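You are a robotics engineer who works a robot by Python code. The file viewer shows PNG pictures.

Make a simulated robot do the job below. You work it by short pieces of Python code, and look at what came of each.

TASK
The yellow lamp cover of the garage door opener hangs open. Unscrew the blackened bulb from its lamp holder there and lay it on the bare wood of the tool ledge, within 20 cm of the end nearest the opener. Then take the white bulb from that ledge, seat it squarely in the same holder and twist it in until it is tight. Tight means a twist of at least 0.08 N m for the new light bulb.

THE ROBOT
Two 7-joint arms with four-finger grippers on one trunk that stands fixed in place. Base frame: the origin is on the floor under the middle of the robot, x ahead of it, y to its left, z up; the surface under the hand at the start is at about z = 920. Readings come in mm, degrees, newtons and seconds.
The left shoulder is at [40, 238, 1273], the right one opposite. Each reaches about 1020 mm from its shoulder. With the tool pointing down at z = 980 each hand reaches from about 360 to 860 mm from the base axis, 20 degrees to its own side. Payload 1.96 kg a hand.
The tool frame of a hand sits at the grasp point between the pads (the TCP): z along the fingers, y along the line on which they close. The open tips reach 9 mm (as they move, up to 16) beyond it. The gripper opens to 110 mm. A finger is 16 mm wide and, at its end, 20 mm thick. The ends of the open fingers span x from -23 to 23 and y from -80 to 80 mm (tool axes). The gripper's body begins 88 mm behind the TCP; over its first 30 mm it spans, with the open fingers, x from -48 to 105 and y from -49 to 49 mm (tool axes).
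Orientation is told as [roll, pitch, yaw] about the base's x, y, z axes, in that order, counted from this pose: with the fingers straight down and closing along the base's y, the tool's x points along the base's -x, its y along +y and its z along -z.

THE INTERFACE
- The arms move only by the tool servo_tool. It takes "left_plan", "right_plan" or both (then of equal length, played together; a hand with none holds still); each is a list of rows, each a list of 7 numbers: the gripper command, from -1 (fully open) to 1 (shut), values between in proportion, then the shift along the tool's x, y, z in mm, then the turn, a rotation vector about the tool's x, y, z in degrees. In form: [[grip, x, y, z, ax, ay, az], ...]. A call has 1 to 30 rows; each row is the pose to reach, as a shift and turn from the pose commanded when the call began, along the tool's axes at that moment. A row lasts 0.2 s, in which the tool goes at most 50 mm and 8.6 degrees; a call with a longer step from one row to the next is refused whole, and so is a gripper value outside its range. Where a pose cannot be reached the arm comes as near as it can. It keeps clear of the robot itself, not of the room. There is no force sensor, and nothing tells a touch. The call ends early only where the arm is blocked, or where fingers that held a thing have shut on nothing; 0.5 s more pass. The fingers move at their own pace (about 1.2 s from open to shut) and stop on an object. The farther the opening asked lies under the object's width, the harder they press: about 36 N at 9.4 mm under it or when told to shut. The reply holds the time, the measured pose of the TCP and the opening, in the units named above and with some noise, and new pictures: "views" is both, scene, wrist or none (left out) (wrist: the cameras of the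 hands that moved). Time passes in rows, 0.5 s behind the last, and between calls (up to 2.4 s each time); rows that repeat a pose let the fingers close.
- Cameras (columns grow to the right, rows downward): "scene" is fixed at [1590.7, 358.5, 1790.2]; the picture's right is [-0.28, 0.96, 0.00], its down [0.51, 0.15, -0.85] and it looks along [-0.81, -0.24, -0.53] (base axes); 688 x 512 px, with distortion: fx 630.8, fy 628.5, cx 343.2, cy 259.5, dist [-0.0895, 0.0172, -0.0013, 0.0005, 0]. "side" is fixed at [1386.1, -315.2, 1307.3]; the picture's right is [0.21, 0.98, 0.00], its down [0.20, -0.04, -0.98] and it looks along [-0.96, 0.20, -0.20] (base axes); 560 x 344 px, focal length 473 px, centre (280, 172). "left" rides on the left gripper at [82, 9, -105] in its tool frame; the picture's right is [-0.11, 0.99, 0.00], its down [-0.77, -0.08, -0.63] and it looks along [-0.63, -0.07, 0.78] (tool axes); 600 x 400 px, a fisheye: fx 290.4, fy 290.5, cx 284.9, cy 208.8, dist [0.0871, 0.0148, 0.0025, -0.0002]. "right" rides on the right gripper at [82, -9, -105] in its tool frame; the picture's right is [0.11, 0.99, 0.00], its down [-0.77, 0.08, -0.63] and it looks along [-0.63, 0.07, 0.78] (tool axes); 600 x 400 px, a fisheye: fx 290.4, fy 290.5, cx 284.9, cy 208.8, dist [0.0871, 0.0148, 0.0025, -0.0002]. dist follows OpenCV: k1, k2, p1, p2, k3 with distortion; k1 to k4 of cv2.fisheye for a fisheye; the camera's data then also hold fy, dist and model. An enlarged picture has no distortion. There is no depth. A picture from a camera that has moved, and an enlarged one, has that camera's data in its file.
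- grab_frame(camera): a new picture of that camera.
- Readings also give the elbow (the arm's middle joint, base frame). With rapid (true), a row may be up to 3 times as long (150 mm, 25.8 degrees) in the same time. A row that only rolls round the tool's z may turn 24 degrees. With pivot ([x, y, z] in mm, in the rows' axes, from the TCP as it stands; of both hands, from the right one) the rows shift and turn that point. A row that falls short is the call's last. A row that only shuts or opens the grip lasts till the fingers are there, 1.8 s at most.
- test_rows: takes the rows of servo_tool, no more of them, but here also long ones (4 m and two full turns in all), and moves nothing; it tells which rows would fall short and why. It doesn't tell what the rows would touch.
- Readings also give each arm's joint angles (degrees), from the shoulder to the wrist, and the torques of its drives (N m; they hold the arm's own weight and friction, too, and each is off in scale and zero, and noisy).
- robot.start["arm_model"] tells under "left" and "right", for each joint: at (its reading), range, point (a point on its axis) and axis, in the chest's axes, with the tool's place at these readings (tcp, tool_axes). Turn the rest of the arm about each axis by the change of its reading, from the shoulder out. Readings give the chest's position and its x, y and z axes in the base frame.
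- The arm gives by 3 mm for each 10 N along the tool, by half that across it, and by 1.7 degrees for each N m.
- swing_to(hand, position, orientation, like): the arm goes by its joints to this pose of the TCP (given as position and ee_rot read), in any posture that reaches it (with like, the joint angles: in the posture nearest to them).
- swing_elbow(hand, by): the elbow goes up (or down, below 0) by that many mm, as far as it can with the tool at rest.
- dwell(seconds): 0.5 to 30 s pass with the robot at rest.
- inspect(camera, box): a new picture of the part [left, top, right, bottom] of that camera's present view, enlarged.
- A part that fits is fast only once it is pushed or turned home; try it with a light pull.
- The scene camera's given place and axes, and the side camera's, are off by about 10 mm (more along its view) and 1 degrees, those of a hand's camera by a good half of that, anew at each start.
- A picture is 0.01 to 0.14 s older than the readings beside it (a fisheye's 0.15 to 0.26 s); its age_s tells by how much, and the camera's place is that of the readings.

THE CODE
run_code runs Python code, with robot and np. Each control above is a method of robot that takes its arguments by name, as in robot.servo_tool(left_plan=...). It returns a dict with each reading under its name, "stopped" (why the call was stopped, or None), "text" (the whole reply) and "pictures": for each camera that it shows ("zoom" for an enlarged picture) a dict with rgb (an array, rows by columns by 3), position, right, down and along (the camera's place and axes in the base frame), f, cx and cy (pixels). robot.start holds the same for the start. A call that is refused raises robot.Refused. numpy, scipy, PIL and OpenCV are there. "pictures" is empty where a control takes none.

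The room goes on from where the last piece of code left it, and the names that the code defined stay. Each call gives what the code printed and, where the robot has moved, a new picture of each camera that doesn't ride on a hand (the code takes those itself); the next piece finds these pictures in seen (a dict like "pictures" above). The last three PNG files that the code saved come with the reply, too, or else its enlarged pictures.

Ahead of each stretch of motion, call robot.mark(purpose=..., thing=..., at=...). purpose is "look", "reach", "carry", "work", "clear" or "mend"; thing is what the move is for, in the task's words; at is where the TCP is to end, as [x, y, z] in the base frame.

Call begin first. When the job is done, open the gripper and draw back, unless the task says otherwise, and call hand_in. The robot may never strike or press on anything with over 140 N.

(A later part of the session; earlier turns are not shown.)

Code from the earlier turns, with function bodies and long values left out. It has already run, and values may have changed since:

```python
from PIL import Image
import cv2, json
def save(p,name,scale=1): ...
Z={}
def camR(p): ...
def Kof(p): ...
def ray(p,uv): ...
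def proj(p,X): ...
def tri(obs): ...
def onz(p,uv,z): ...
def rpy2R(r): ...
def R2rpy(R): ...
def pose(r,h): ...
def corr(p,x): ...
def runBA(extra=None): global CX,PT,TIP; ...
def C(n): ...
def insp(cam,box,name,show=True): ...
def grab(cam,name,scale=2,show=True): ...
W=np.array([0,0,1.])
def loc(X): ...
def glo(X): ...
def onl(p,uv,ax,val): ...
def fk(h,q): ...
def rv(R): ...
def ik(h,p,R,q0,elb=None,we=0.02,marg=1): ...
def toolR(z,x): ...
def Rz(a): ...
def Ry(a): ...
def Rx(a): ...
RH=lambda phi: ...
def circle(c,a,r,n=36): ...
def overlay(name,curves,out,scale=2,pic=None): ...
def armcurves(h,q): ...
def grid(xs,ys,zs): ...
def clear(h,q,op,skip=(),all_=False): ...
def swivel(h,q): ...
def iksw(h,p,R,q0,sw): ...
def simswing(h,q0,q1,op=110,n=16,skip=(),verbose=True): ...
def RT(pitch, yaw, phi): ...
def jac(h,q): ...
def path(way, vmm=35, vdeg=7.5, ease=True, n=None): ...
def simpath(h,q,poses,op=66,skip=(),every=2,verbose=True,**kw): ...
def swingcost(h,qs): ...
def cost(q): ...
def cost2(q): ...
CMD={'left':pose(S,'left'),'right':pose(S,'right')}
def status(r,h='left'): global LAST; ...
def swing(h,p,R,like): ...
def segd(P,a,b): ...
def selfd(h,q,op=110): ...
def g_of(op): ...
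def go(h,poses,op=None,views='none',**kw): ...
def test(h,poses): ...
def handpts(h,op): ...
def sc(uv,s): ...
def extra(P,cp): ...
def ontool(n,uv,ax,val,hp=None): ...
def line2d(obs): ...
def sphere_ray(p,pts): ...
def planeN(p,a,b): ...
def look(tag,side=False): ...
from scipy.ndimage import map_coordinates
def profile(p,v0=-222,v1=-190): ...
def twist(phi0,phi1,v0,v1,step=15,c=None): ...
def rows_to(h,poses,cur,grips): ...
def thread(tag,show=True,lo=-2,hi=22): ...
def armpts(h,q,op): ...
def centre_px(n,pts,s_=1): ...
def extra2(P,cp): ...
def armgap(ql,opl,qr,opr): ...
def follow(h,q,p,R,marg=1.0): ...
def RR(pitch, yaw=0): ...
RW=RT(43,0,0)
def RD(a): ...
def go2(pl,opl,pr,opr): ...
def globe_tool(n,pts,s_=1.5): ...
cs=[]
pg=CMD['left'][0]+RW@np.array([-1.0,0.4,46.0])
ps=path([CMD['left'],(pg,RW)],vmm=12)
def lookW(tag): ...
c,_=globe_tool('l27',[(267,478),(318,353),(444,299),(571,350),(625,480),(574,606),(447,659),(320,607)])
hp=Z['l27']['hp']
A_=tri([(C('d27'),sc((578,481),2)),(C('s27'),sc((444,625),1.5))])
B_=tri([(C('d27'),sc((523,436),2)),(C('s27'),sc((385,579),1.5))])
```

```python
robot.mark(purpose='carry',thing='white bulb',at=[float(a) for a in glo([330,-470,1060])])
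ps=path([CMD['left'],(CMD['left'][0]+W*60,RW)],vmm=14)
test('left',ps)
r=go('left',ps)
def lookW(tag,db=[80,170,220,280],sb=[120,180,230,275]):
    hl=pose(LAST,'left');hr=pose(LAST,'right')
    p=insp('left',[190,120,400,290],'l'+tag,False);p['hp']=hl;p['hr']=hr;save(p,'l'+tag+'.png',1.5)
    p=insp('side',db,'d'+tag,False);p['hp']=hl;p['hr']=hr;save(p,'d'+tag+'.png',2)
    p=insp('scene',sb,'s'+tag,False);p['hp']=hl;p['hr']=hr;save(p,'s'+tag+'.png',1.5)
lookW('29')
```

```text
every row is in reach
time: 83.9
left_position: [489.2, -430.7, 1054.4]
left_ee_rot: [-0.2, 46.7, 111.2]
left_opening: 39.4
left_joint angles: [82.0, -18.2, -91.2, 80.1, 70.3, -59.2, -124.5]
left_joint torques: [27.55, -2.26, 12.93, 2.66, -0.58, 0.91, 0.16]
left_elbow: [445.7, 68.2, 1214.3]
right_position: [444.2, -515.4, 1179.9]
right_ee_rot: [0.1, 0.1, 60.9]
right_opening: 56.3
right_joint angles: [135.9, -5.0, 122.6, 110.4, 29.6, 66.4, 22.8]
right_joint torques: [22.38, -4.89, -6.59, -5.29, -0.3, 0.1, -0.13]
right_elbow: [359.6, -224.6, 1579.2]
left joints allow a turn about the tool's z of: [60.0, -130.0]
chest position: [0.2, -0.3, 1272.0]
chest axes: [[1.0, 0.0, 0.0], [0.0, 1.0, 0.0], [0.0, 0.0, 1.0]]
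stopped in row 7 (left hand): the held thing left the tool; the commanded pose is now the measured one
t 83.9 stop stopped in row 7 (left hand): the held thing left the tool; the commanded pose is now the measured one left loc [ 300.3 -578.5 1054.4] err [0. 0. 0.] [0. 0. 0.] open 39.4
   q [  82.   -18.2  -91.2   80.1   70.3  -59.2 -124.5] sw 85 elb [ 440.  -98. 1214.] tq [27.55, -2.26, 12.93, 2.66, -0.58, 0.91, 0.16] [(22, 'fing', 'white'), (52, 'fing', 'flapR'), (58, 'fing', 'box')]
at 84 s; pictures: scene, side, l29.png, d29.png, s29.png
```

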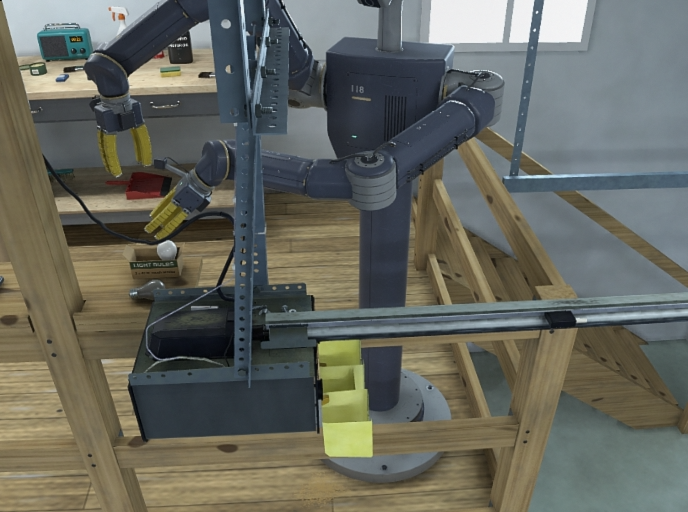

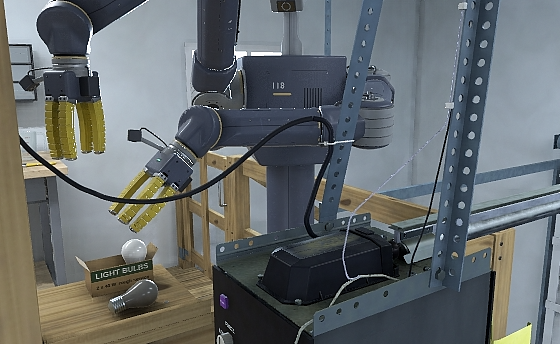

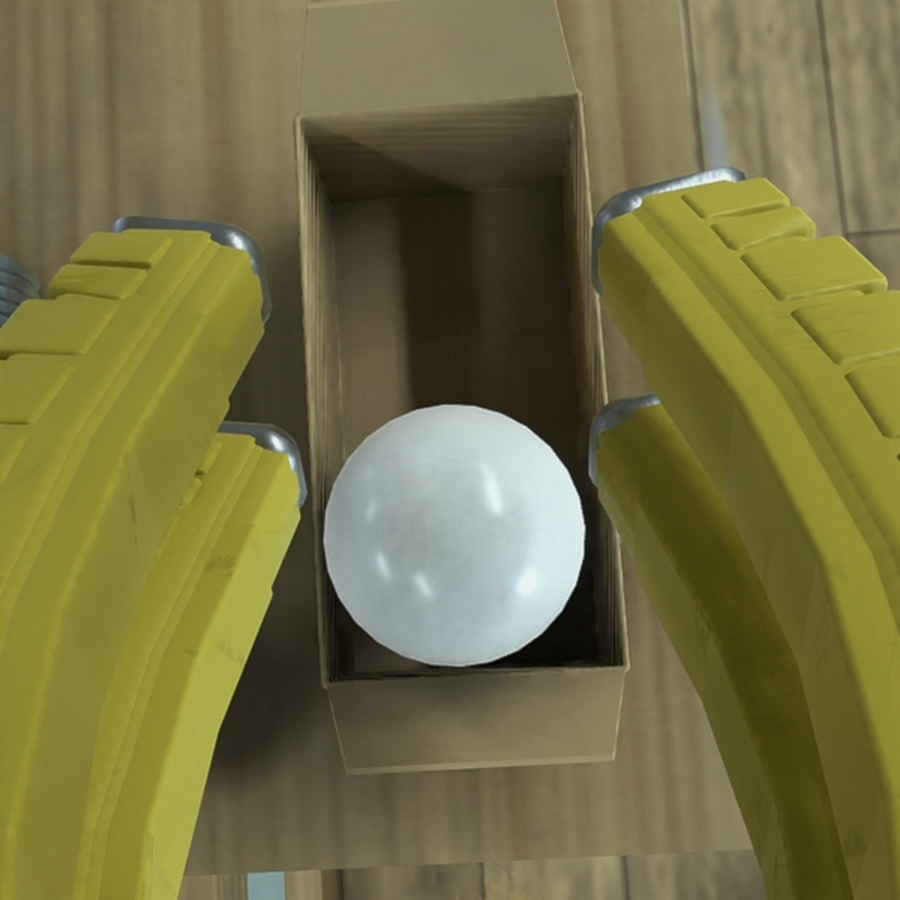

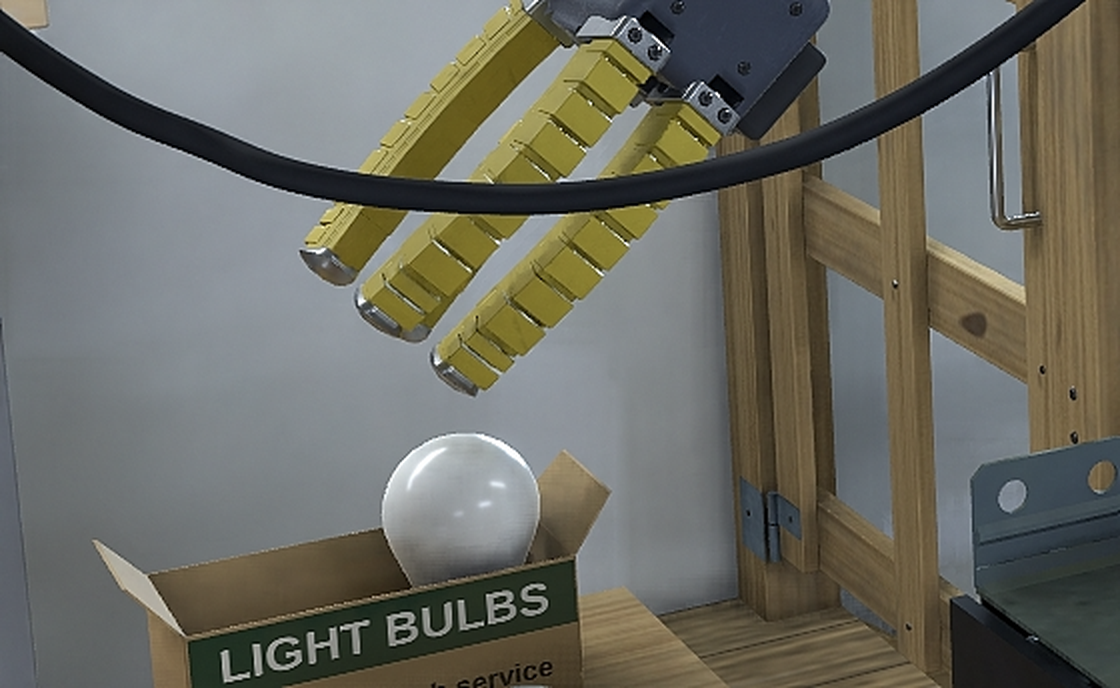

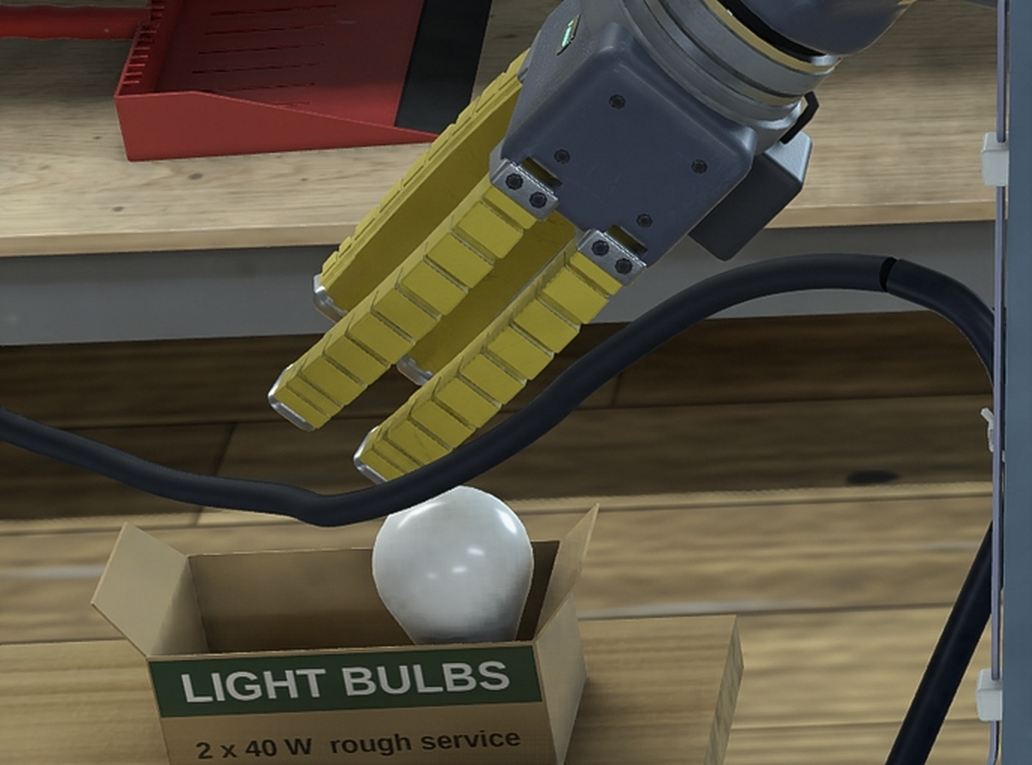

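```python
p=insp('side',[80,200,220,320],'d30',False)
a=np.asarray(Z['d26']['rgb']).astype(float);b=np.asarray(p['rgb']).astype(float)
crop=lambda im:im[95:335,50:320]
im=np.hstack([crop(a),crop(b),np.clip(np.abs(crop(a)-crop(b))*3,0,255)]).astype(np.uint8)
Image.fromarray(im).resize((im.shape[1]*2,im.shape[0]*2),Image.LANCZOS).save('c1.png')
p=insp('scene',[100,210,220,330],'s30',False)
a=np.asarray(Z['z_box']['rgb']).astype(float);b=np.asarray(p['rgb']).astype(float)
crop=lambda im:im[100:320,180:470]
im=np.hstack([crop(a),crop(b),np.clip(np.abs(crop(a)-crop(b))*3,0,255)]).astype(np.uint8)
Image.fromarray(im).resize((im.shape[1]*2,im.shape[0]*2),Image.LANCZOS).save('c2.png')
p=grab('right','r30')
```

```text
at 84 s; pictures: c1.png, c2.png, r30.png
```

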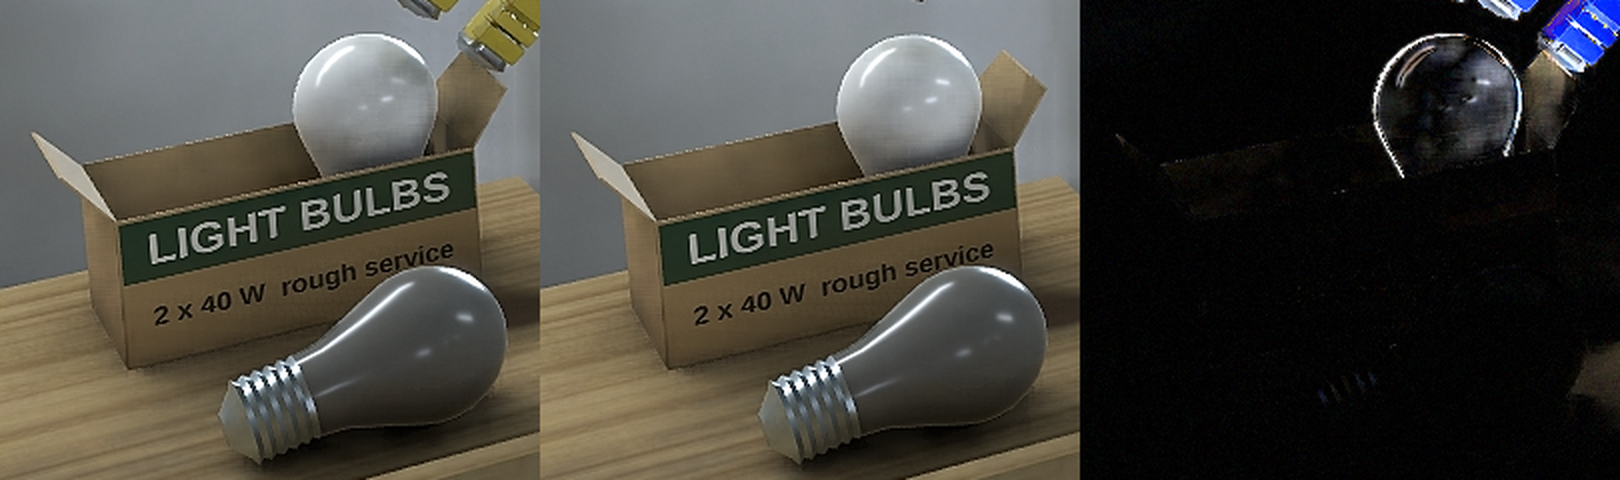

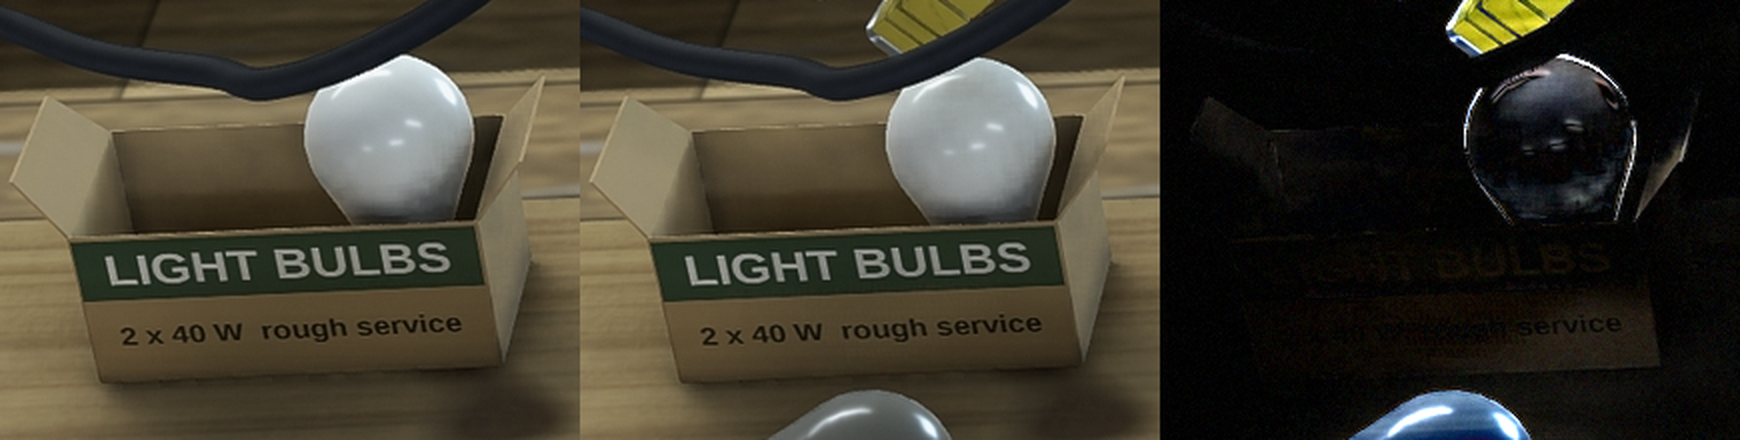

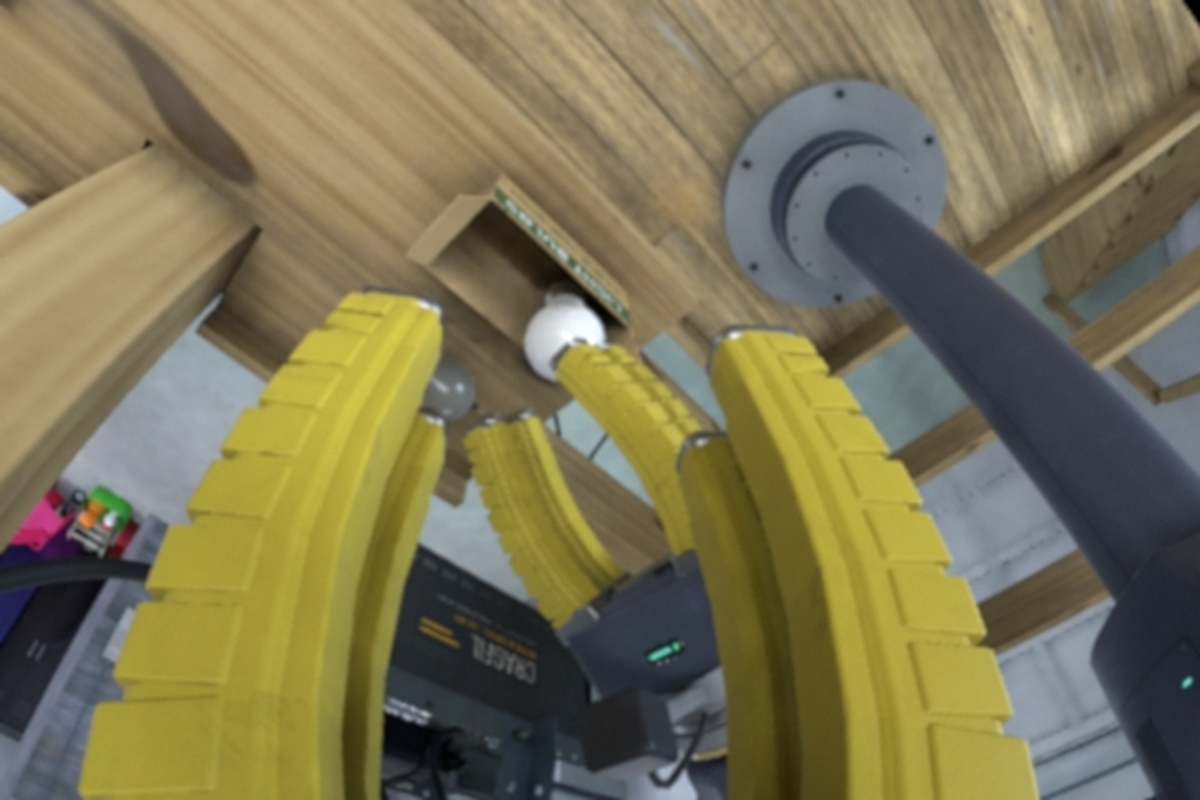

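```python
p=insp('right',[250,125,320,195],'r31',False)
im=np.clip((np.asarray(p['rgb'])/255.)**.55*255,0,255).astype(np.uint8);Image.fromarray(im).resize((900,900),Image.LANCZOS).save('r31.png')
im=np.clip((np.asarray(Z['r23']['rgb'])[130:330,170:370]/255.)**.45*255,0,255).astype(np.uint8);Image.fromarray(im).resize((900,900),Image.LANCZOS).save('r23b.png')
print('dark l22',globe_tool('l22',[(288,672),(330,775),(440,825),(548,778),(590,675),(328,566),(540,555)]))
print('dark l23',globe_tool('l23',[(493,385),(520,450),(588,482),(655,452),(682,388),(520,318),(650,315)],2))
print('white l28',globe_tool('l28',[(267,497),(318,371),(445,316),(574,368),(628,499),(576,626),(448,680),(320,627)]))
print('white l29',globe_tool('l29',[(324,535),(361,444),(452,405),(545,442),(585,535),(548,627),(456,667),(363,629)]))
```

```text
dark l22 (array([-0.291, -0.369,  0.666]), array([801.499, -59.496, 959.535]))
dark l23 (array([-0.557, -1.965,  2.28 ]), array([ 409.24 , -578.31 ,  967.342]))
white l28 (array([-16.245,  -2.289,   2.808]), array([ 301.449, -569.108,  980.957]))
white l29 (array([-60.421,  -1.746,  41.75 ]), array([ 302.233, -567.401,  981.799]))
at 84 s; pictures: r31.png, r23b.png
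```

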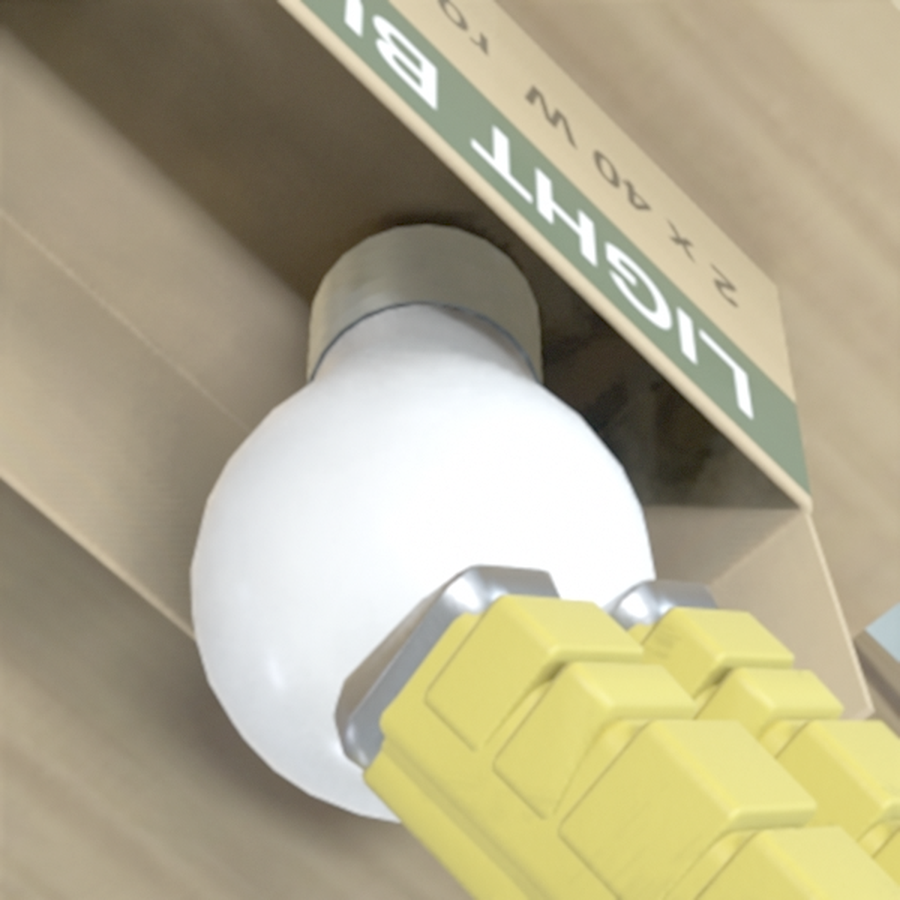

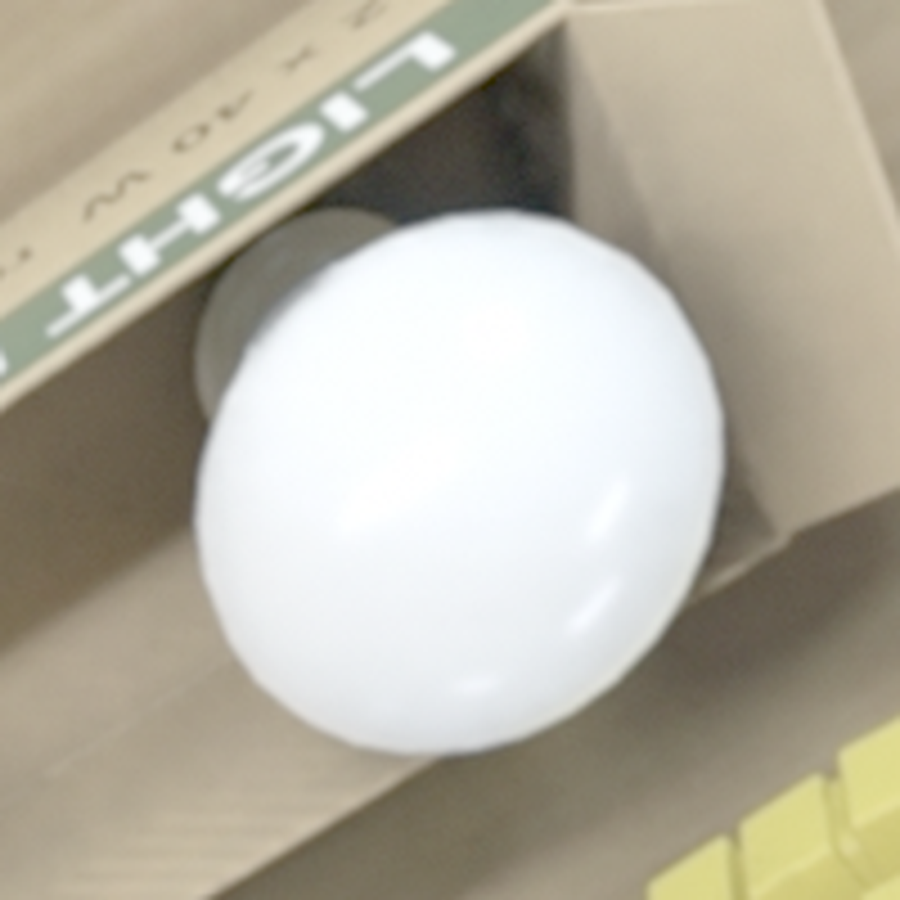

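```python
def edge_circle(p,X,rad=23.35,angs=np.arange(-200,21,8),w=6,sign=0):
    # subpixel outline of a ball near the predicted place
    cp=C(p);im=cv2.GaussianBlur(np.asarray(p['rgb']).astype(np.float32),(0,0),.8)
    d=X-cp['position'];D=np.linalg.norm(d);d/=D;a=np.cross(cp['down'],d);a/=np.linalg.norm(a);b=np.cross(d,a);c=proj(cp,X)[0];pts=[]
    for t in np.radians(angs):
        e=proj(cp,X+rad/np.sqrt(1-(rad/D)**2)*(np.cos(t)*a+np.sin(t)*b))[0];n=(e-c)/np.linalg.norm(e-c);ss=np.arange(-w,w,.1);uv=e+np.outer(ss,n)
        g=sum(np.gradient(map_coordinates(im[...,k],[uv[:,1],uv[:,0]],order=3))**2 for k in range(3));pts.append(uv[np.argmax(g)])
    pts=np.array(pts);keep=np.ones(len(pts),bool)
    for _ in range(4):
        o,dd,an=sphere_ray(cp,pts[keep]);er=np.array([np.arccos(ray(cp,u)[1]@dd)-an for u in pts])*D;keep=np.abs(er)<max(.15,2*np.median(np.abs(er)))
    return cp,tuple(proj(cp,o+dd*100)[0]),round(float(np.sin(an)*D),2),int(keep.sum())
for a,b in(('d26','z_box'),('d30','s30')):
    A_=edge_circle(Z[a],PT['white'],angs=np.arange(-185,6,8));B_=edge_circle(Z[b],PT['white'],angs=np.r_[-200:-150:8,-85:21:8])
    X,e=tri([A_[:2],B_[:2]]);print(loc(X),e,A_[2:],B_[2:])
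    if a=='d26': X0=X
WB=PT['white']+(X-X0);print(loc(WB))
RW=RT(18,0,0);cW=np.array([-17.0,0,1.5]);pW=WB-RW@cW;print(loc(pW))
ps=path([CMD['left'],(pW+W*35,RT(24,0,0)),(pW+W*10,RW)],vmm=15,vdeg=6)
q,w=simpath('left',np.array(LAST['left_joint angles']),ps,op=62,verbose=True,every=2)
robot.mark(purpose='mend',thing='white bulb',at=[float(a) for a in pW])
r=go('left',ps,op=62)
lookW('32',[95,215,185,285],[135,215,205,275])
```

```text
[ 300.374 -570.115  981.497] [0.1, 0.1] (23.35, 19) (23.47, 19)
[ 302.229 -569.358  981.392] [0.0, 0.0] (23.45, 21) (23.46, 19)
[ 302.391 -568.816  981.018]
[ 302.391 -572.642  997.65 ]
0 [ 301. -577. 1054.] [  81.  -17.  -91.   81.   67.  -58. -123.] err 0.0 sw 84 [ 444.  -93. 1207.] (23, 'fing', 'white')
2 [ 302. -574. 1044.] [  74.  -14.  -90.   86.   50.  -53. -120.] err 0.0 sw 77 [ 451.  -68. 1156.] (14, 'fing', 'white')
4 [ 302. -573. 1025.] [  65.  -12.  -88.   87.   32.  -45. -119.] err 0.0 sw 69 [ 440.  -45. 1090.] (8, 'fing', 'white')
6 [ 302. -573. 1008.] [  60.  -11.  -87.   86.   24.  -41. -120.] err 0.0 sw 65 [ 428.  -35. 1059.] (8, 'fing', 'white')
t 85.8 stop None left loc [ 303.2 -572.5 1008.7] err [0.8 0.2 1.1] [-0.1  0.   0.2] open 63.0
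   q [  60.4  -10.8  -87.9   86.4   23.4  -40.7 -119.2] sw 66 elb [ 430.  -36. 1062.] tq [25.35, -8.84, 12.13, 7.26, -0.68, 0.99, 0.07] [(8, 'fing', 'white'), (10, 'fing', 'flapR'), (11, 'fing', 'box')]
at 86 s; pictures: scene, side, l32.png, d32.png, s32.png
```

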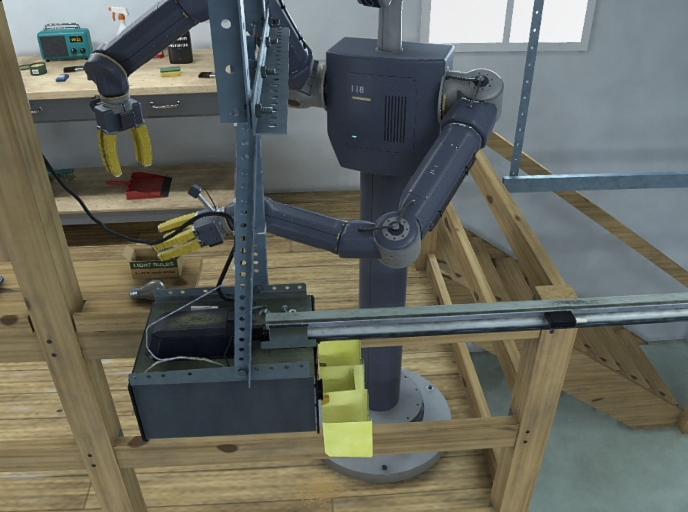

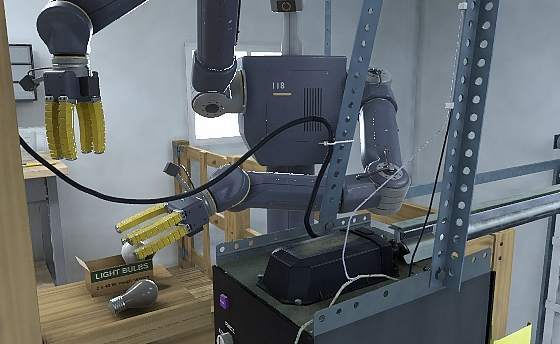

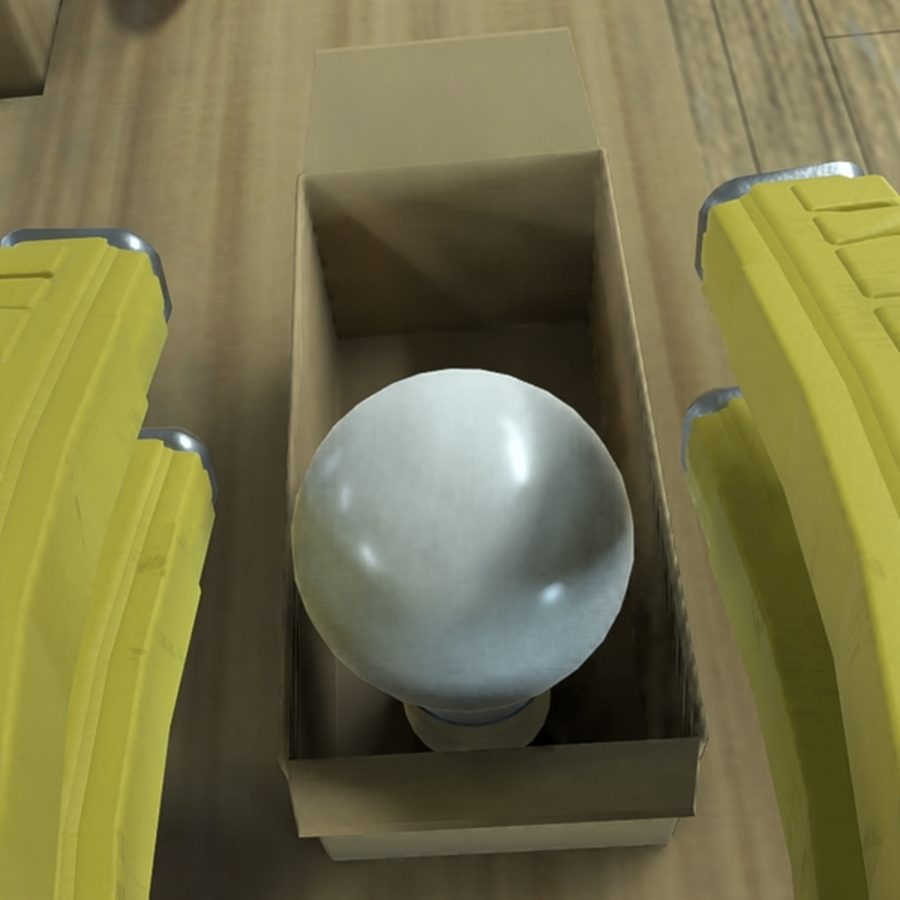

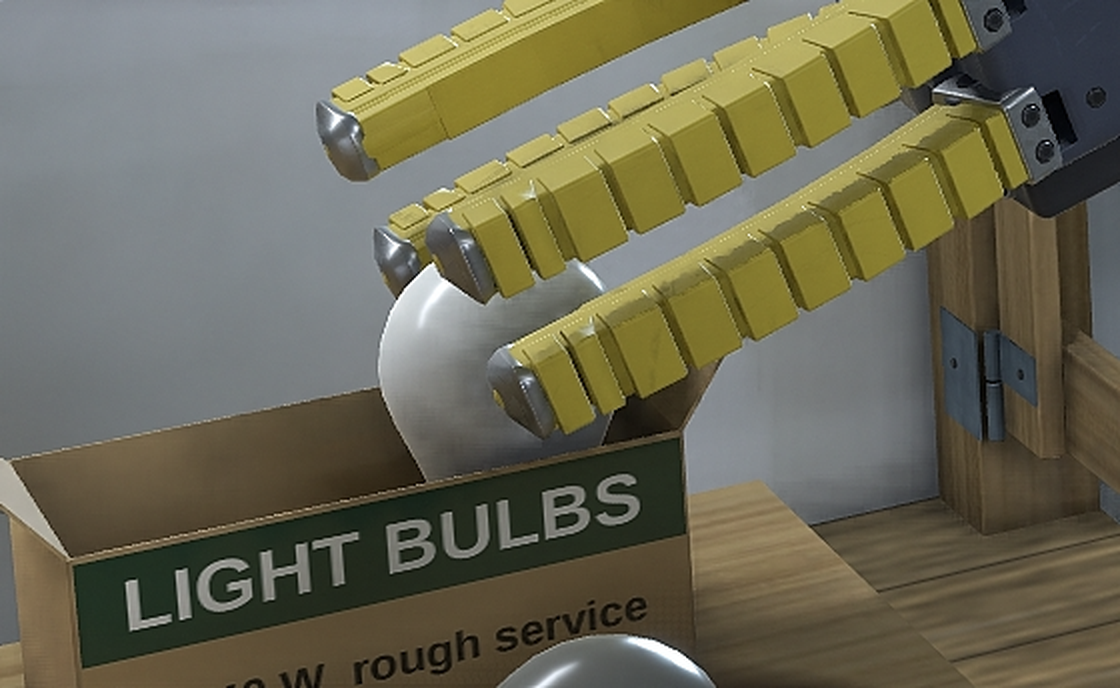

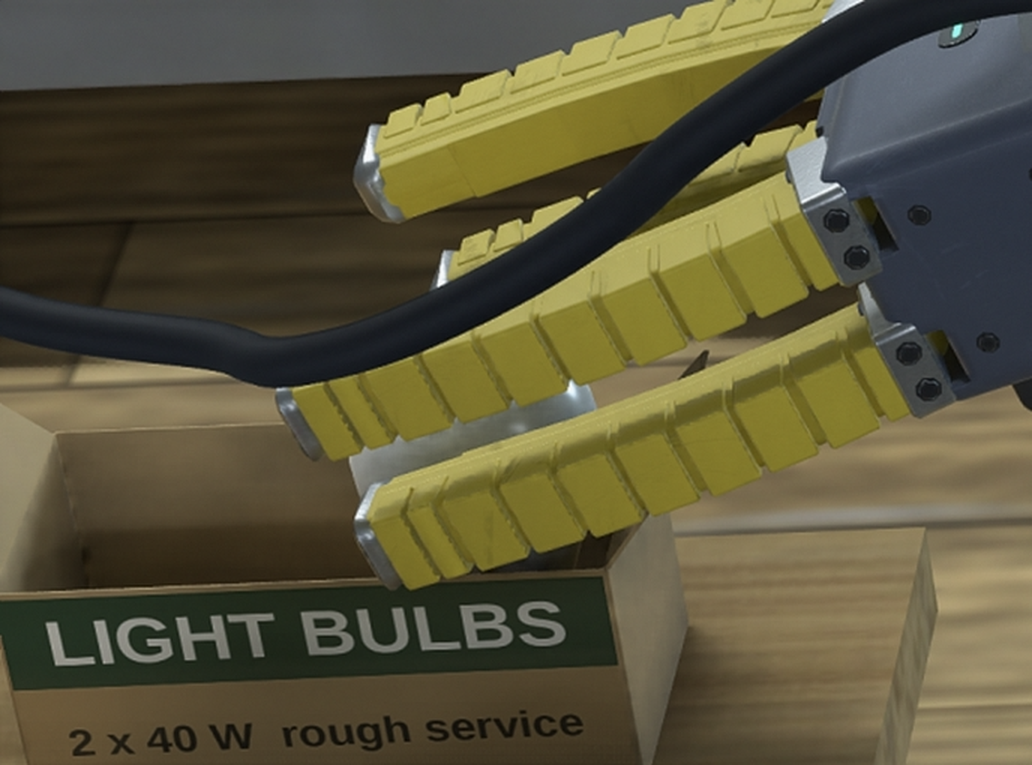

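```python
c,_=globe_tool('l32',[(293,540),(341,417),(461,369),(584,416),(634,540),(588,659),(343,661)]);print(c)
hp=Z['l32']['hp']
A_=tri([(C('d32'),sc((566,434),2)),(C('s32'),sc((410,589),1.5))]);B_=tri([(C('d32'),sc((532,364),2)),(C('s32'),sc((372,523),1.5))])
for X,e in(A_,B_): print(loc(X),hp[1].T@(X-hp[0]),e)
print('globe',hp[1].T@(WB-hp[0]))
pg=pW+glo([-0.8,0,-0.7])
ps=path([CMD['left'],(pg,RW)],vmm=5)
r=go('left',ps+[ps[-1]],op=[62]*(len(ps)-1)+[56,47])
lookW('33',[95,215,185,285],[135,215,205,275])
r=go('left',[CMD['left']],op=41)
lookW('34',[95,215,185,285],[135,215,205,275])
```

```text
[-27.622   1.219   4.938]
[ 355.087 -572.57   983.589] [-24.024 -51.825   7.775] [0.1, 0.1]
[ 353.837 -577.464  997.839] [ -8.955 -50.625   8.028] [0.4, 0.4]
globe [-27.459   0.885   5.064]
t 87.6 stop None left loc [ 302.7 -571.8  996.8] err [ 1.1  0.9 -0.1] [-0.1  0.   0.2] open 48.0
   q [  59.4  -10.8  -88.3   85.5   22.1  -39.7 -119.3] sw 65 elb [ 422.  -33. 1055.] tq [24.95, -8.37, 12.03, 7.84, -0.69, 0.89, 0.11] [(0, 'fing', 'box'), (0, 'fing', 'white'), (6, 'fing', 'flapR')]
t 88.4 stop None left loc [ 302.7 -571.6  996.7] err [ 1.1  1.  -0.2] [-0.1 -0.1  0.2] open 44.2
   q [  59.4  -10.8  -88.3   85.5   22.1  -39.7 -119.3] sw 65 elb [ 422.  -33. 1055.] tq [25.77, -9.47, 11.88, 6.52, -0.9, 0.96, 0.07] [(-2, 'fing', 'white'), (0, 'fing', 'box'), (5, 'fing', 'flapR')]
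at 88 s; pictures: scene, side, l34.png, d34.png, s34.png
```

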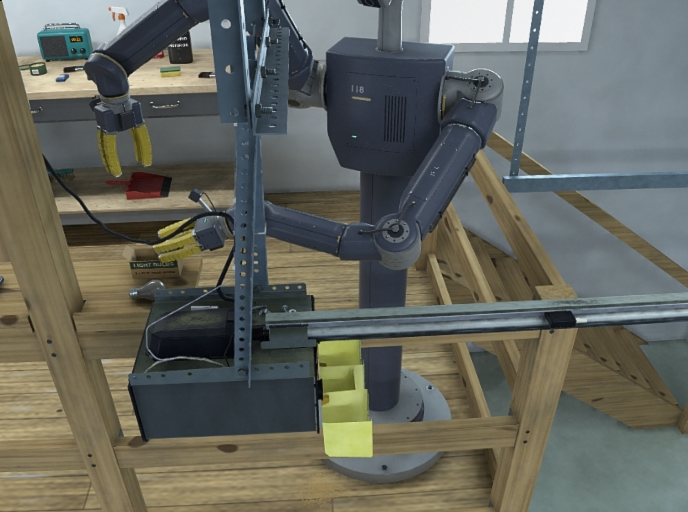

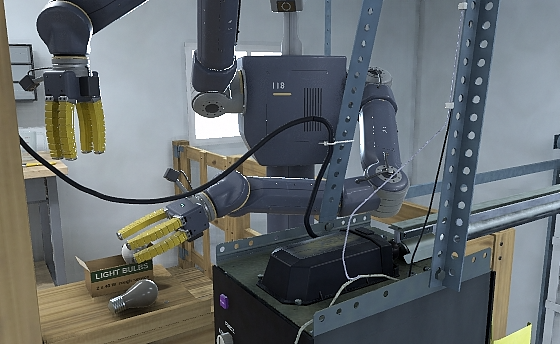

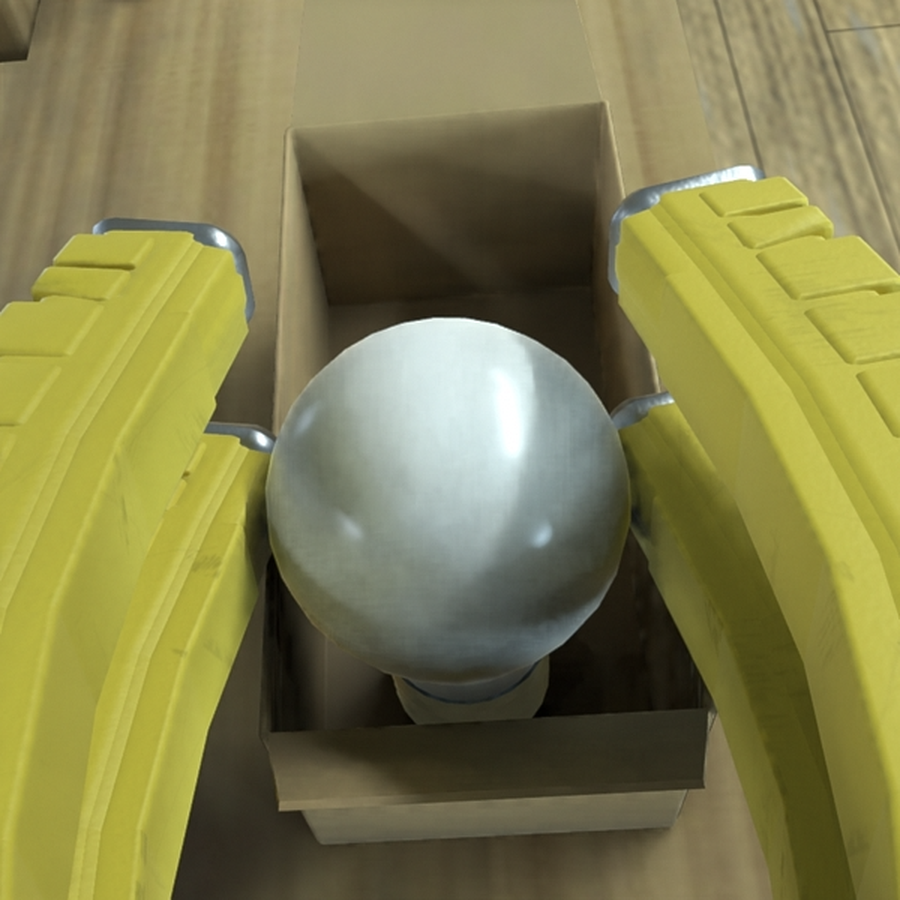

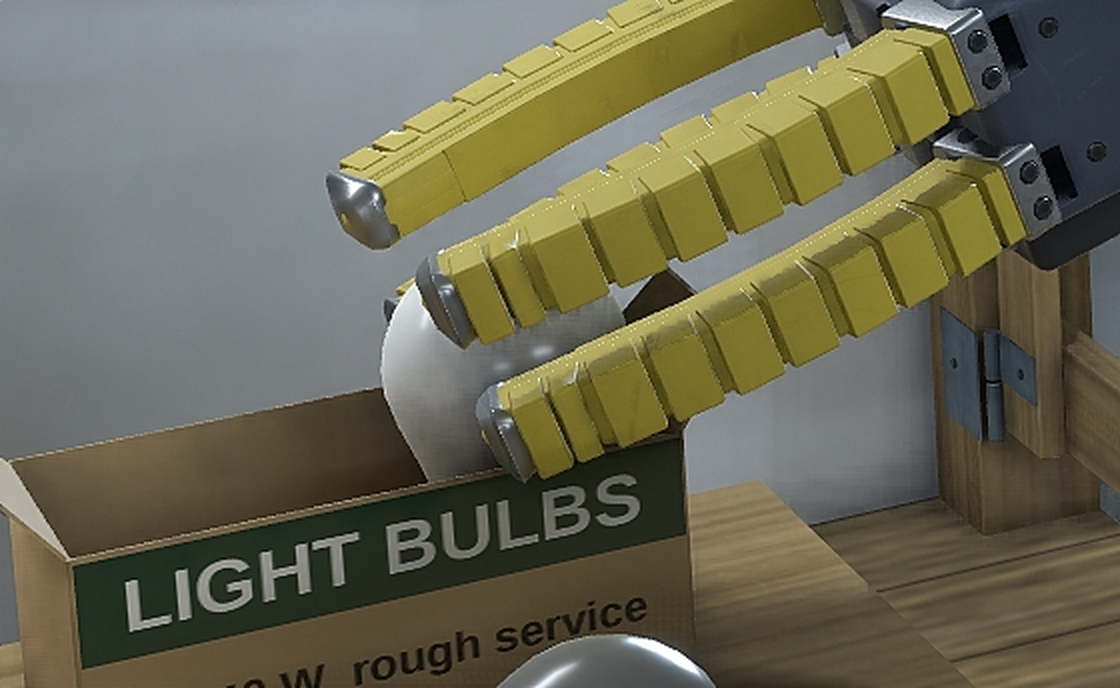

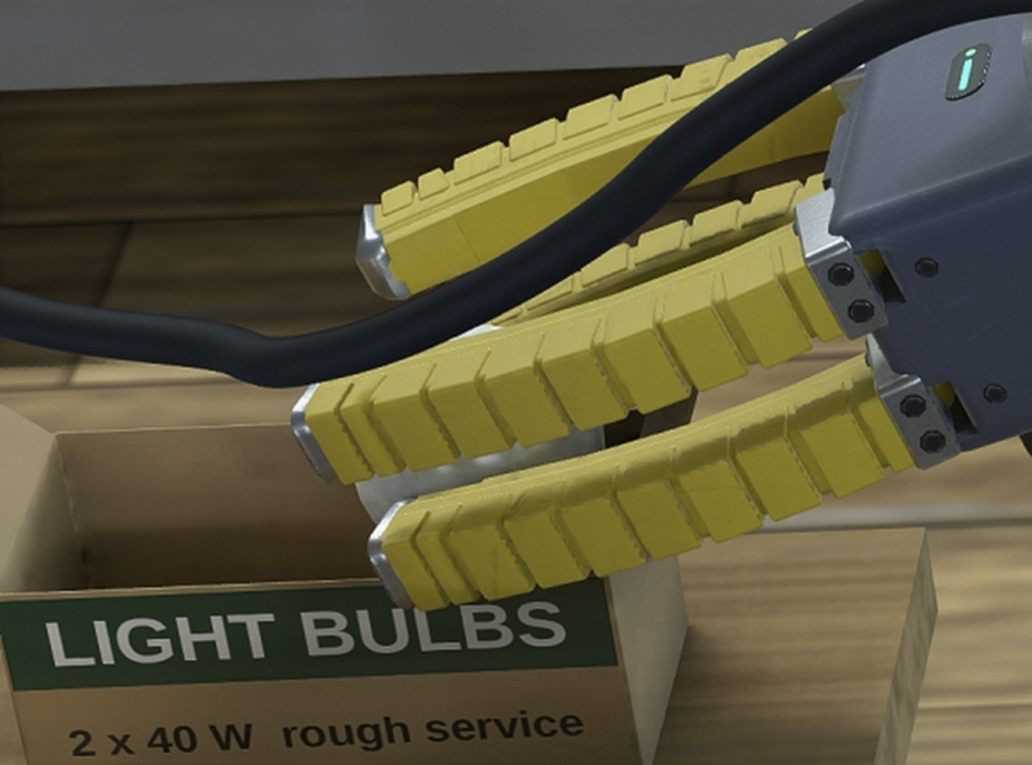

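```python
def inhand(n,guess,angs=np.r_[-170:-9:8]):
    hp=Z[n]['hp'];X=hp[0]+hp[1]@np.array(guess,float)
    for w in(14,6,4):
        cp,uv,rad,k=edge_circle(Z[n],X,angs=angs,w=w);o,d=ray(cp,uv);X=o+d*np.linalg.norm(X-o)*23.33/rad
    return (hp[1].T@(X-hp[0])).round(2),np.round(uv,1),k
print(inhand('l28',[-16,-2,3]),inhand('l33',[-16,-2,3]),inhand('l34',[-16,-2,3]))
r=go('left',path([CMD['left'],(CMD['left'][0]+W*6,RW)],n=3))
lookW('35',[95,215,185,285],[135,215,205,275])
print(inhand('l35',[-16,-2,3]))
```

```text
(array([-16.11,  -2.43,   2.98]), array([296.7, 330.3]), 21) (array([-14.86,  -1.09,   2.03]), array([302.9, 331.5]), 21) (array([-14.95,  -2.18,   2.18]), array([297.6, 332.3]), 20)
t 89.3 stop None left loc [ 302.3 -573.9 1002.7] err [ 0.7 -1.2 -0.2] [-0.1  0.   0.2] open 44.7
   q [  59.4  -11.   -87.4   85.9   23.2  -40.4 -120.4] sw 65 elb [ 427.  -34. 1055.] tq [26.66, -9.63, 11.28, 5.77, -0.63, 0.76, 0.14] [(0, 'fing', 'white'), (7, 'fing', 'box'), (8, 'fing', 'flapR')]
(array([-16.86,  -0.2 ,   0.61]), array([297.9, 332.3]), 18)
at 89 s; pictures: scene, side, l35.png, d35.png, s35.png
```

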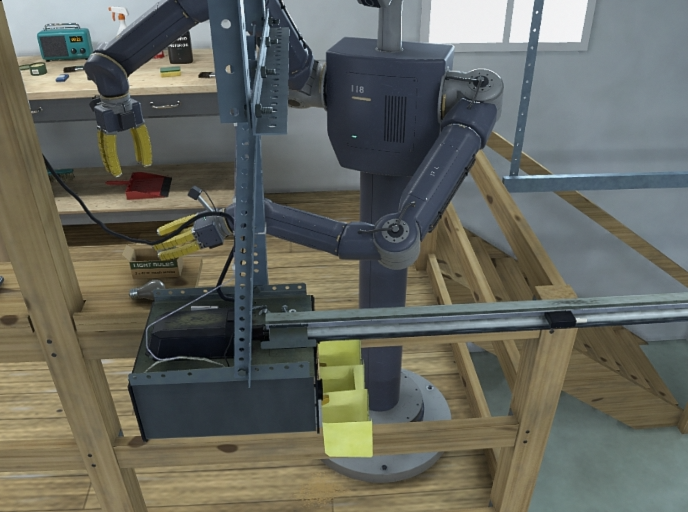

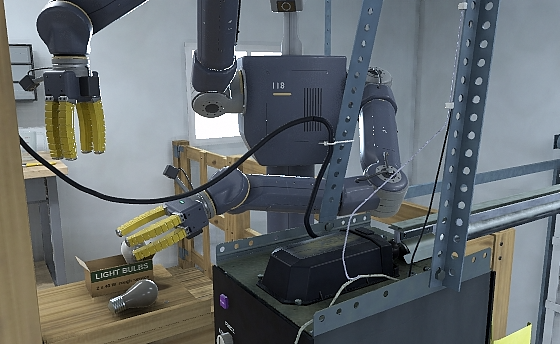

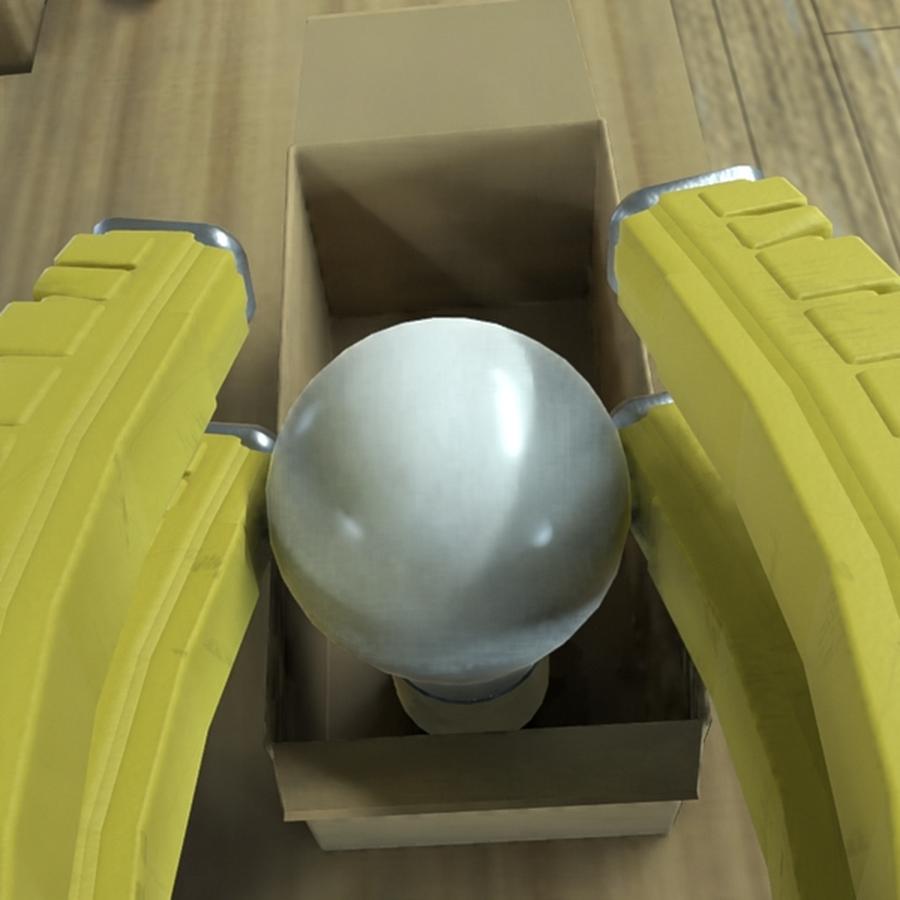

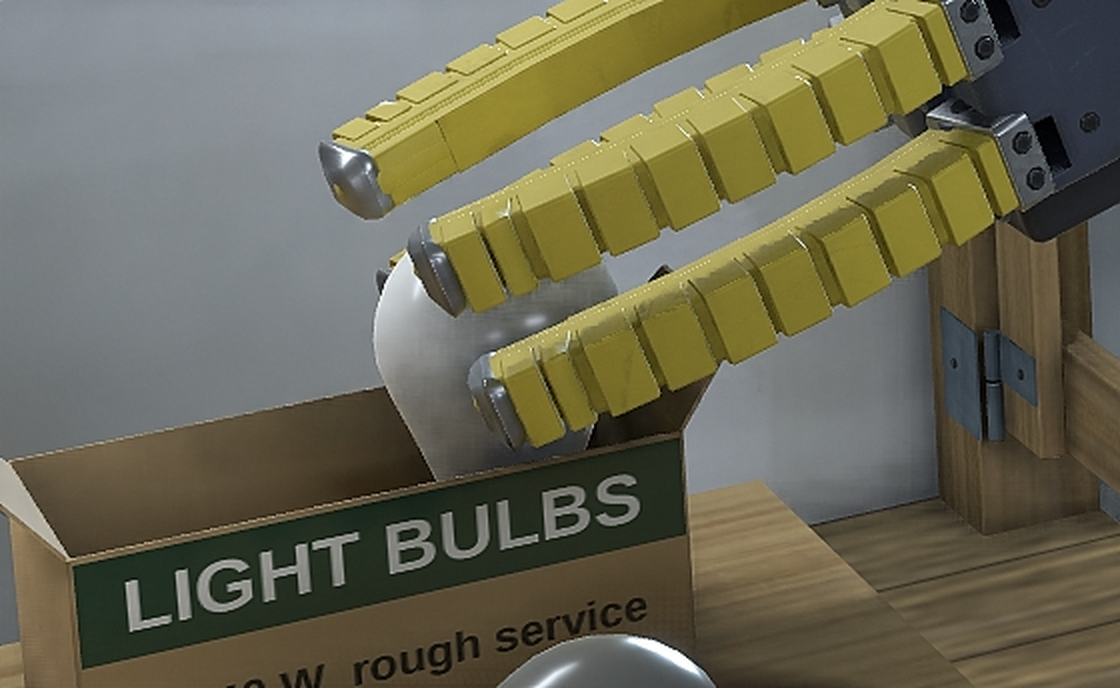

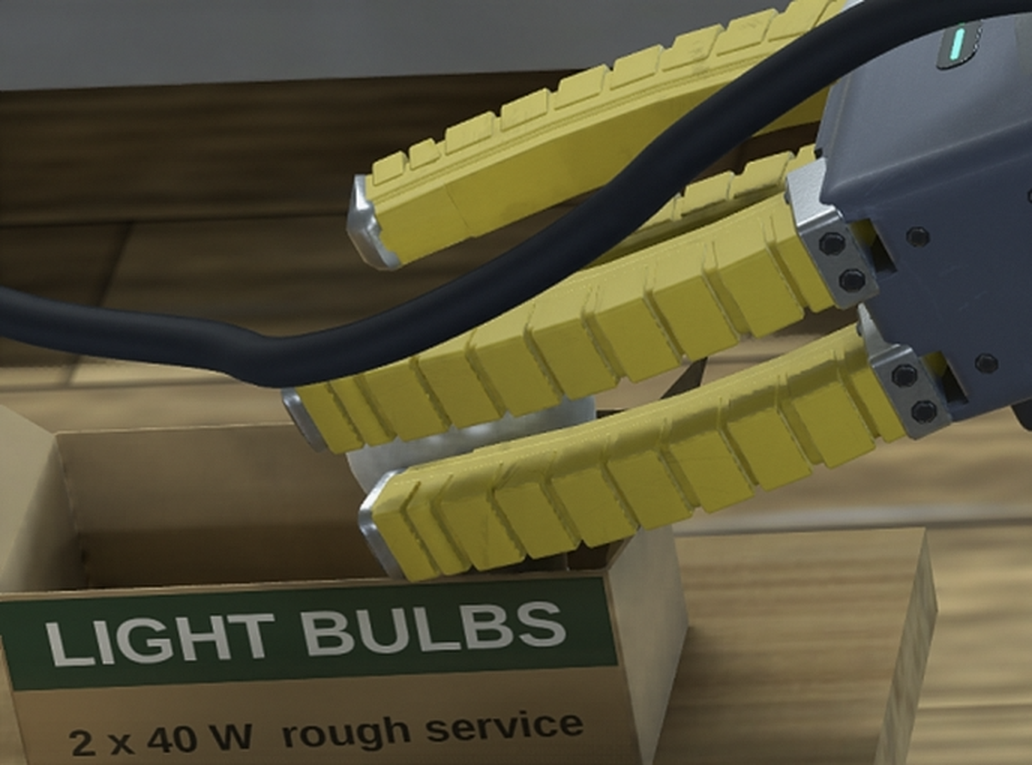

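```python
robot.mark(purpose='carry',thing='white bulb',at=[float(a) for a in glo([345,-500,1050])])
r=go('left',path([CMD['left'],(CMD['left'][0]+W*50,RW)],vmm=10))
lookW('36')
print(inhand('l36',[-16,-2,3]))
```

```text
t 91.2 stop None left loc [ 301.1 -573.8 1053.9] err [-0.5 -1.2  1. ] [-0.1 -0.1  0.2] open 44.7
   q [  64.5  -11.2  -86.2   89.3   28.7  -45.2 -118.1] sw 67 elb [ 439.  -43. 1089.] tq [26.95, -9.06, 12.09, 6.77, -0.77, 0.75, 0.11] [(21, 'fing', 'white'), (50, 'fing', 'flapR'), (57, 'fing', 'box')]
(array([-16.62,  -1.1 ,   0.28]), array([297.8, 332.5]), 18)
at 91 s; pictures: scene, side, l36.png, d36.png, s36.png
```

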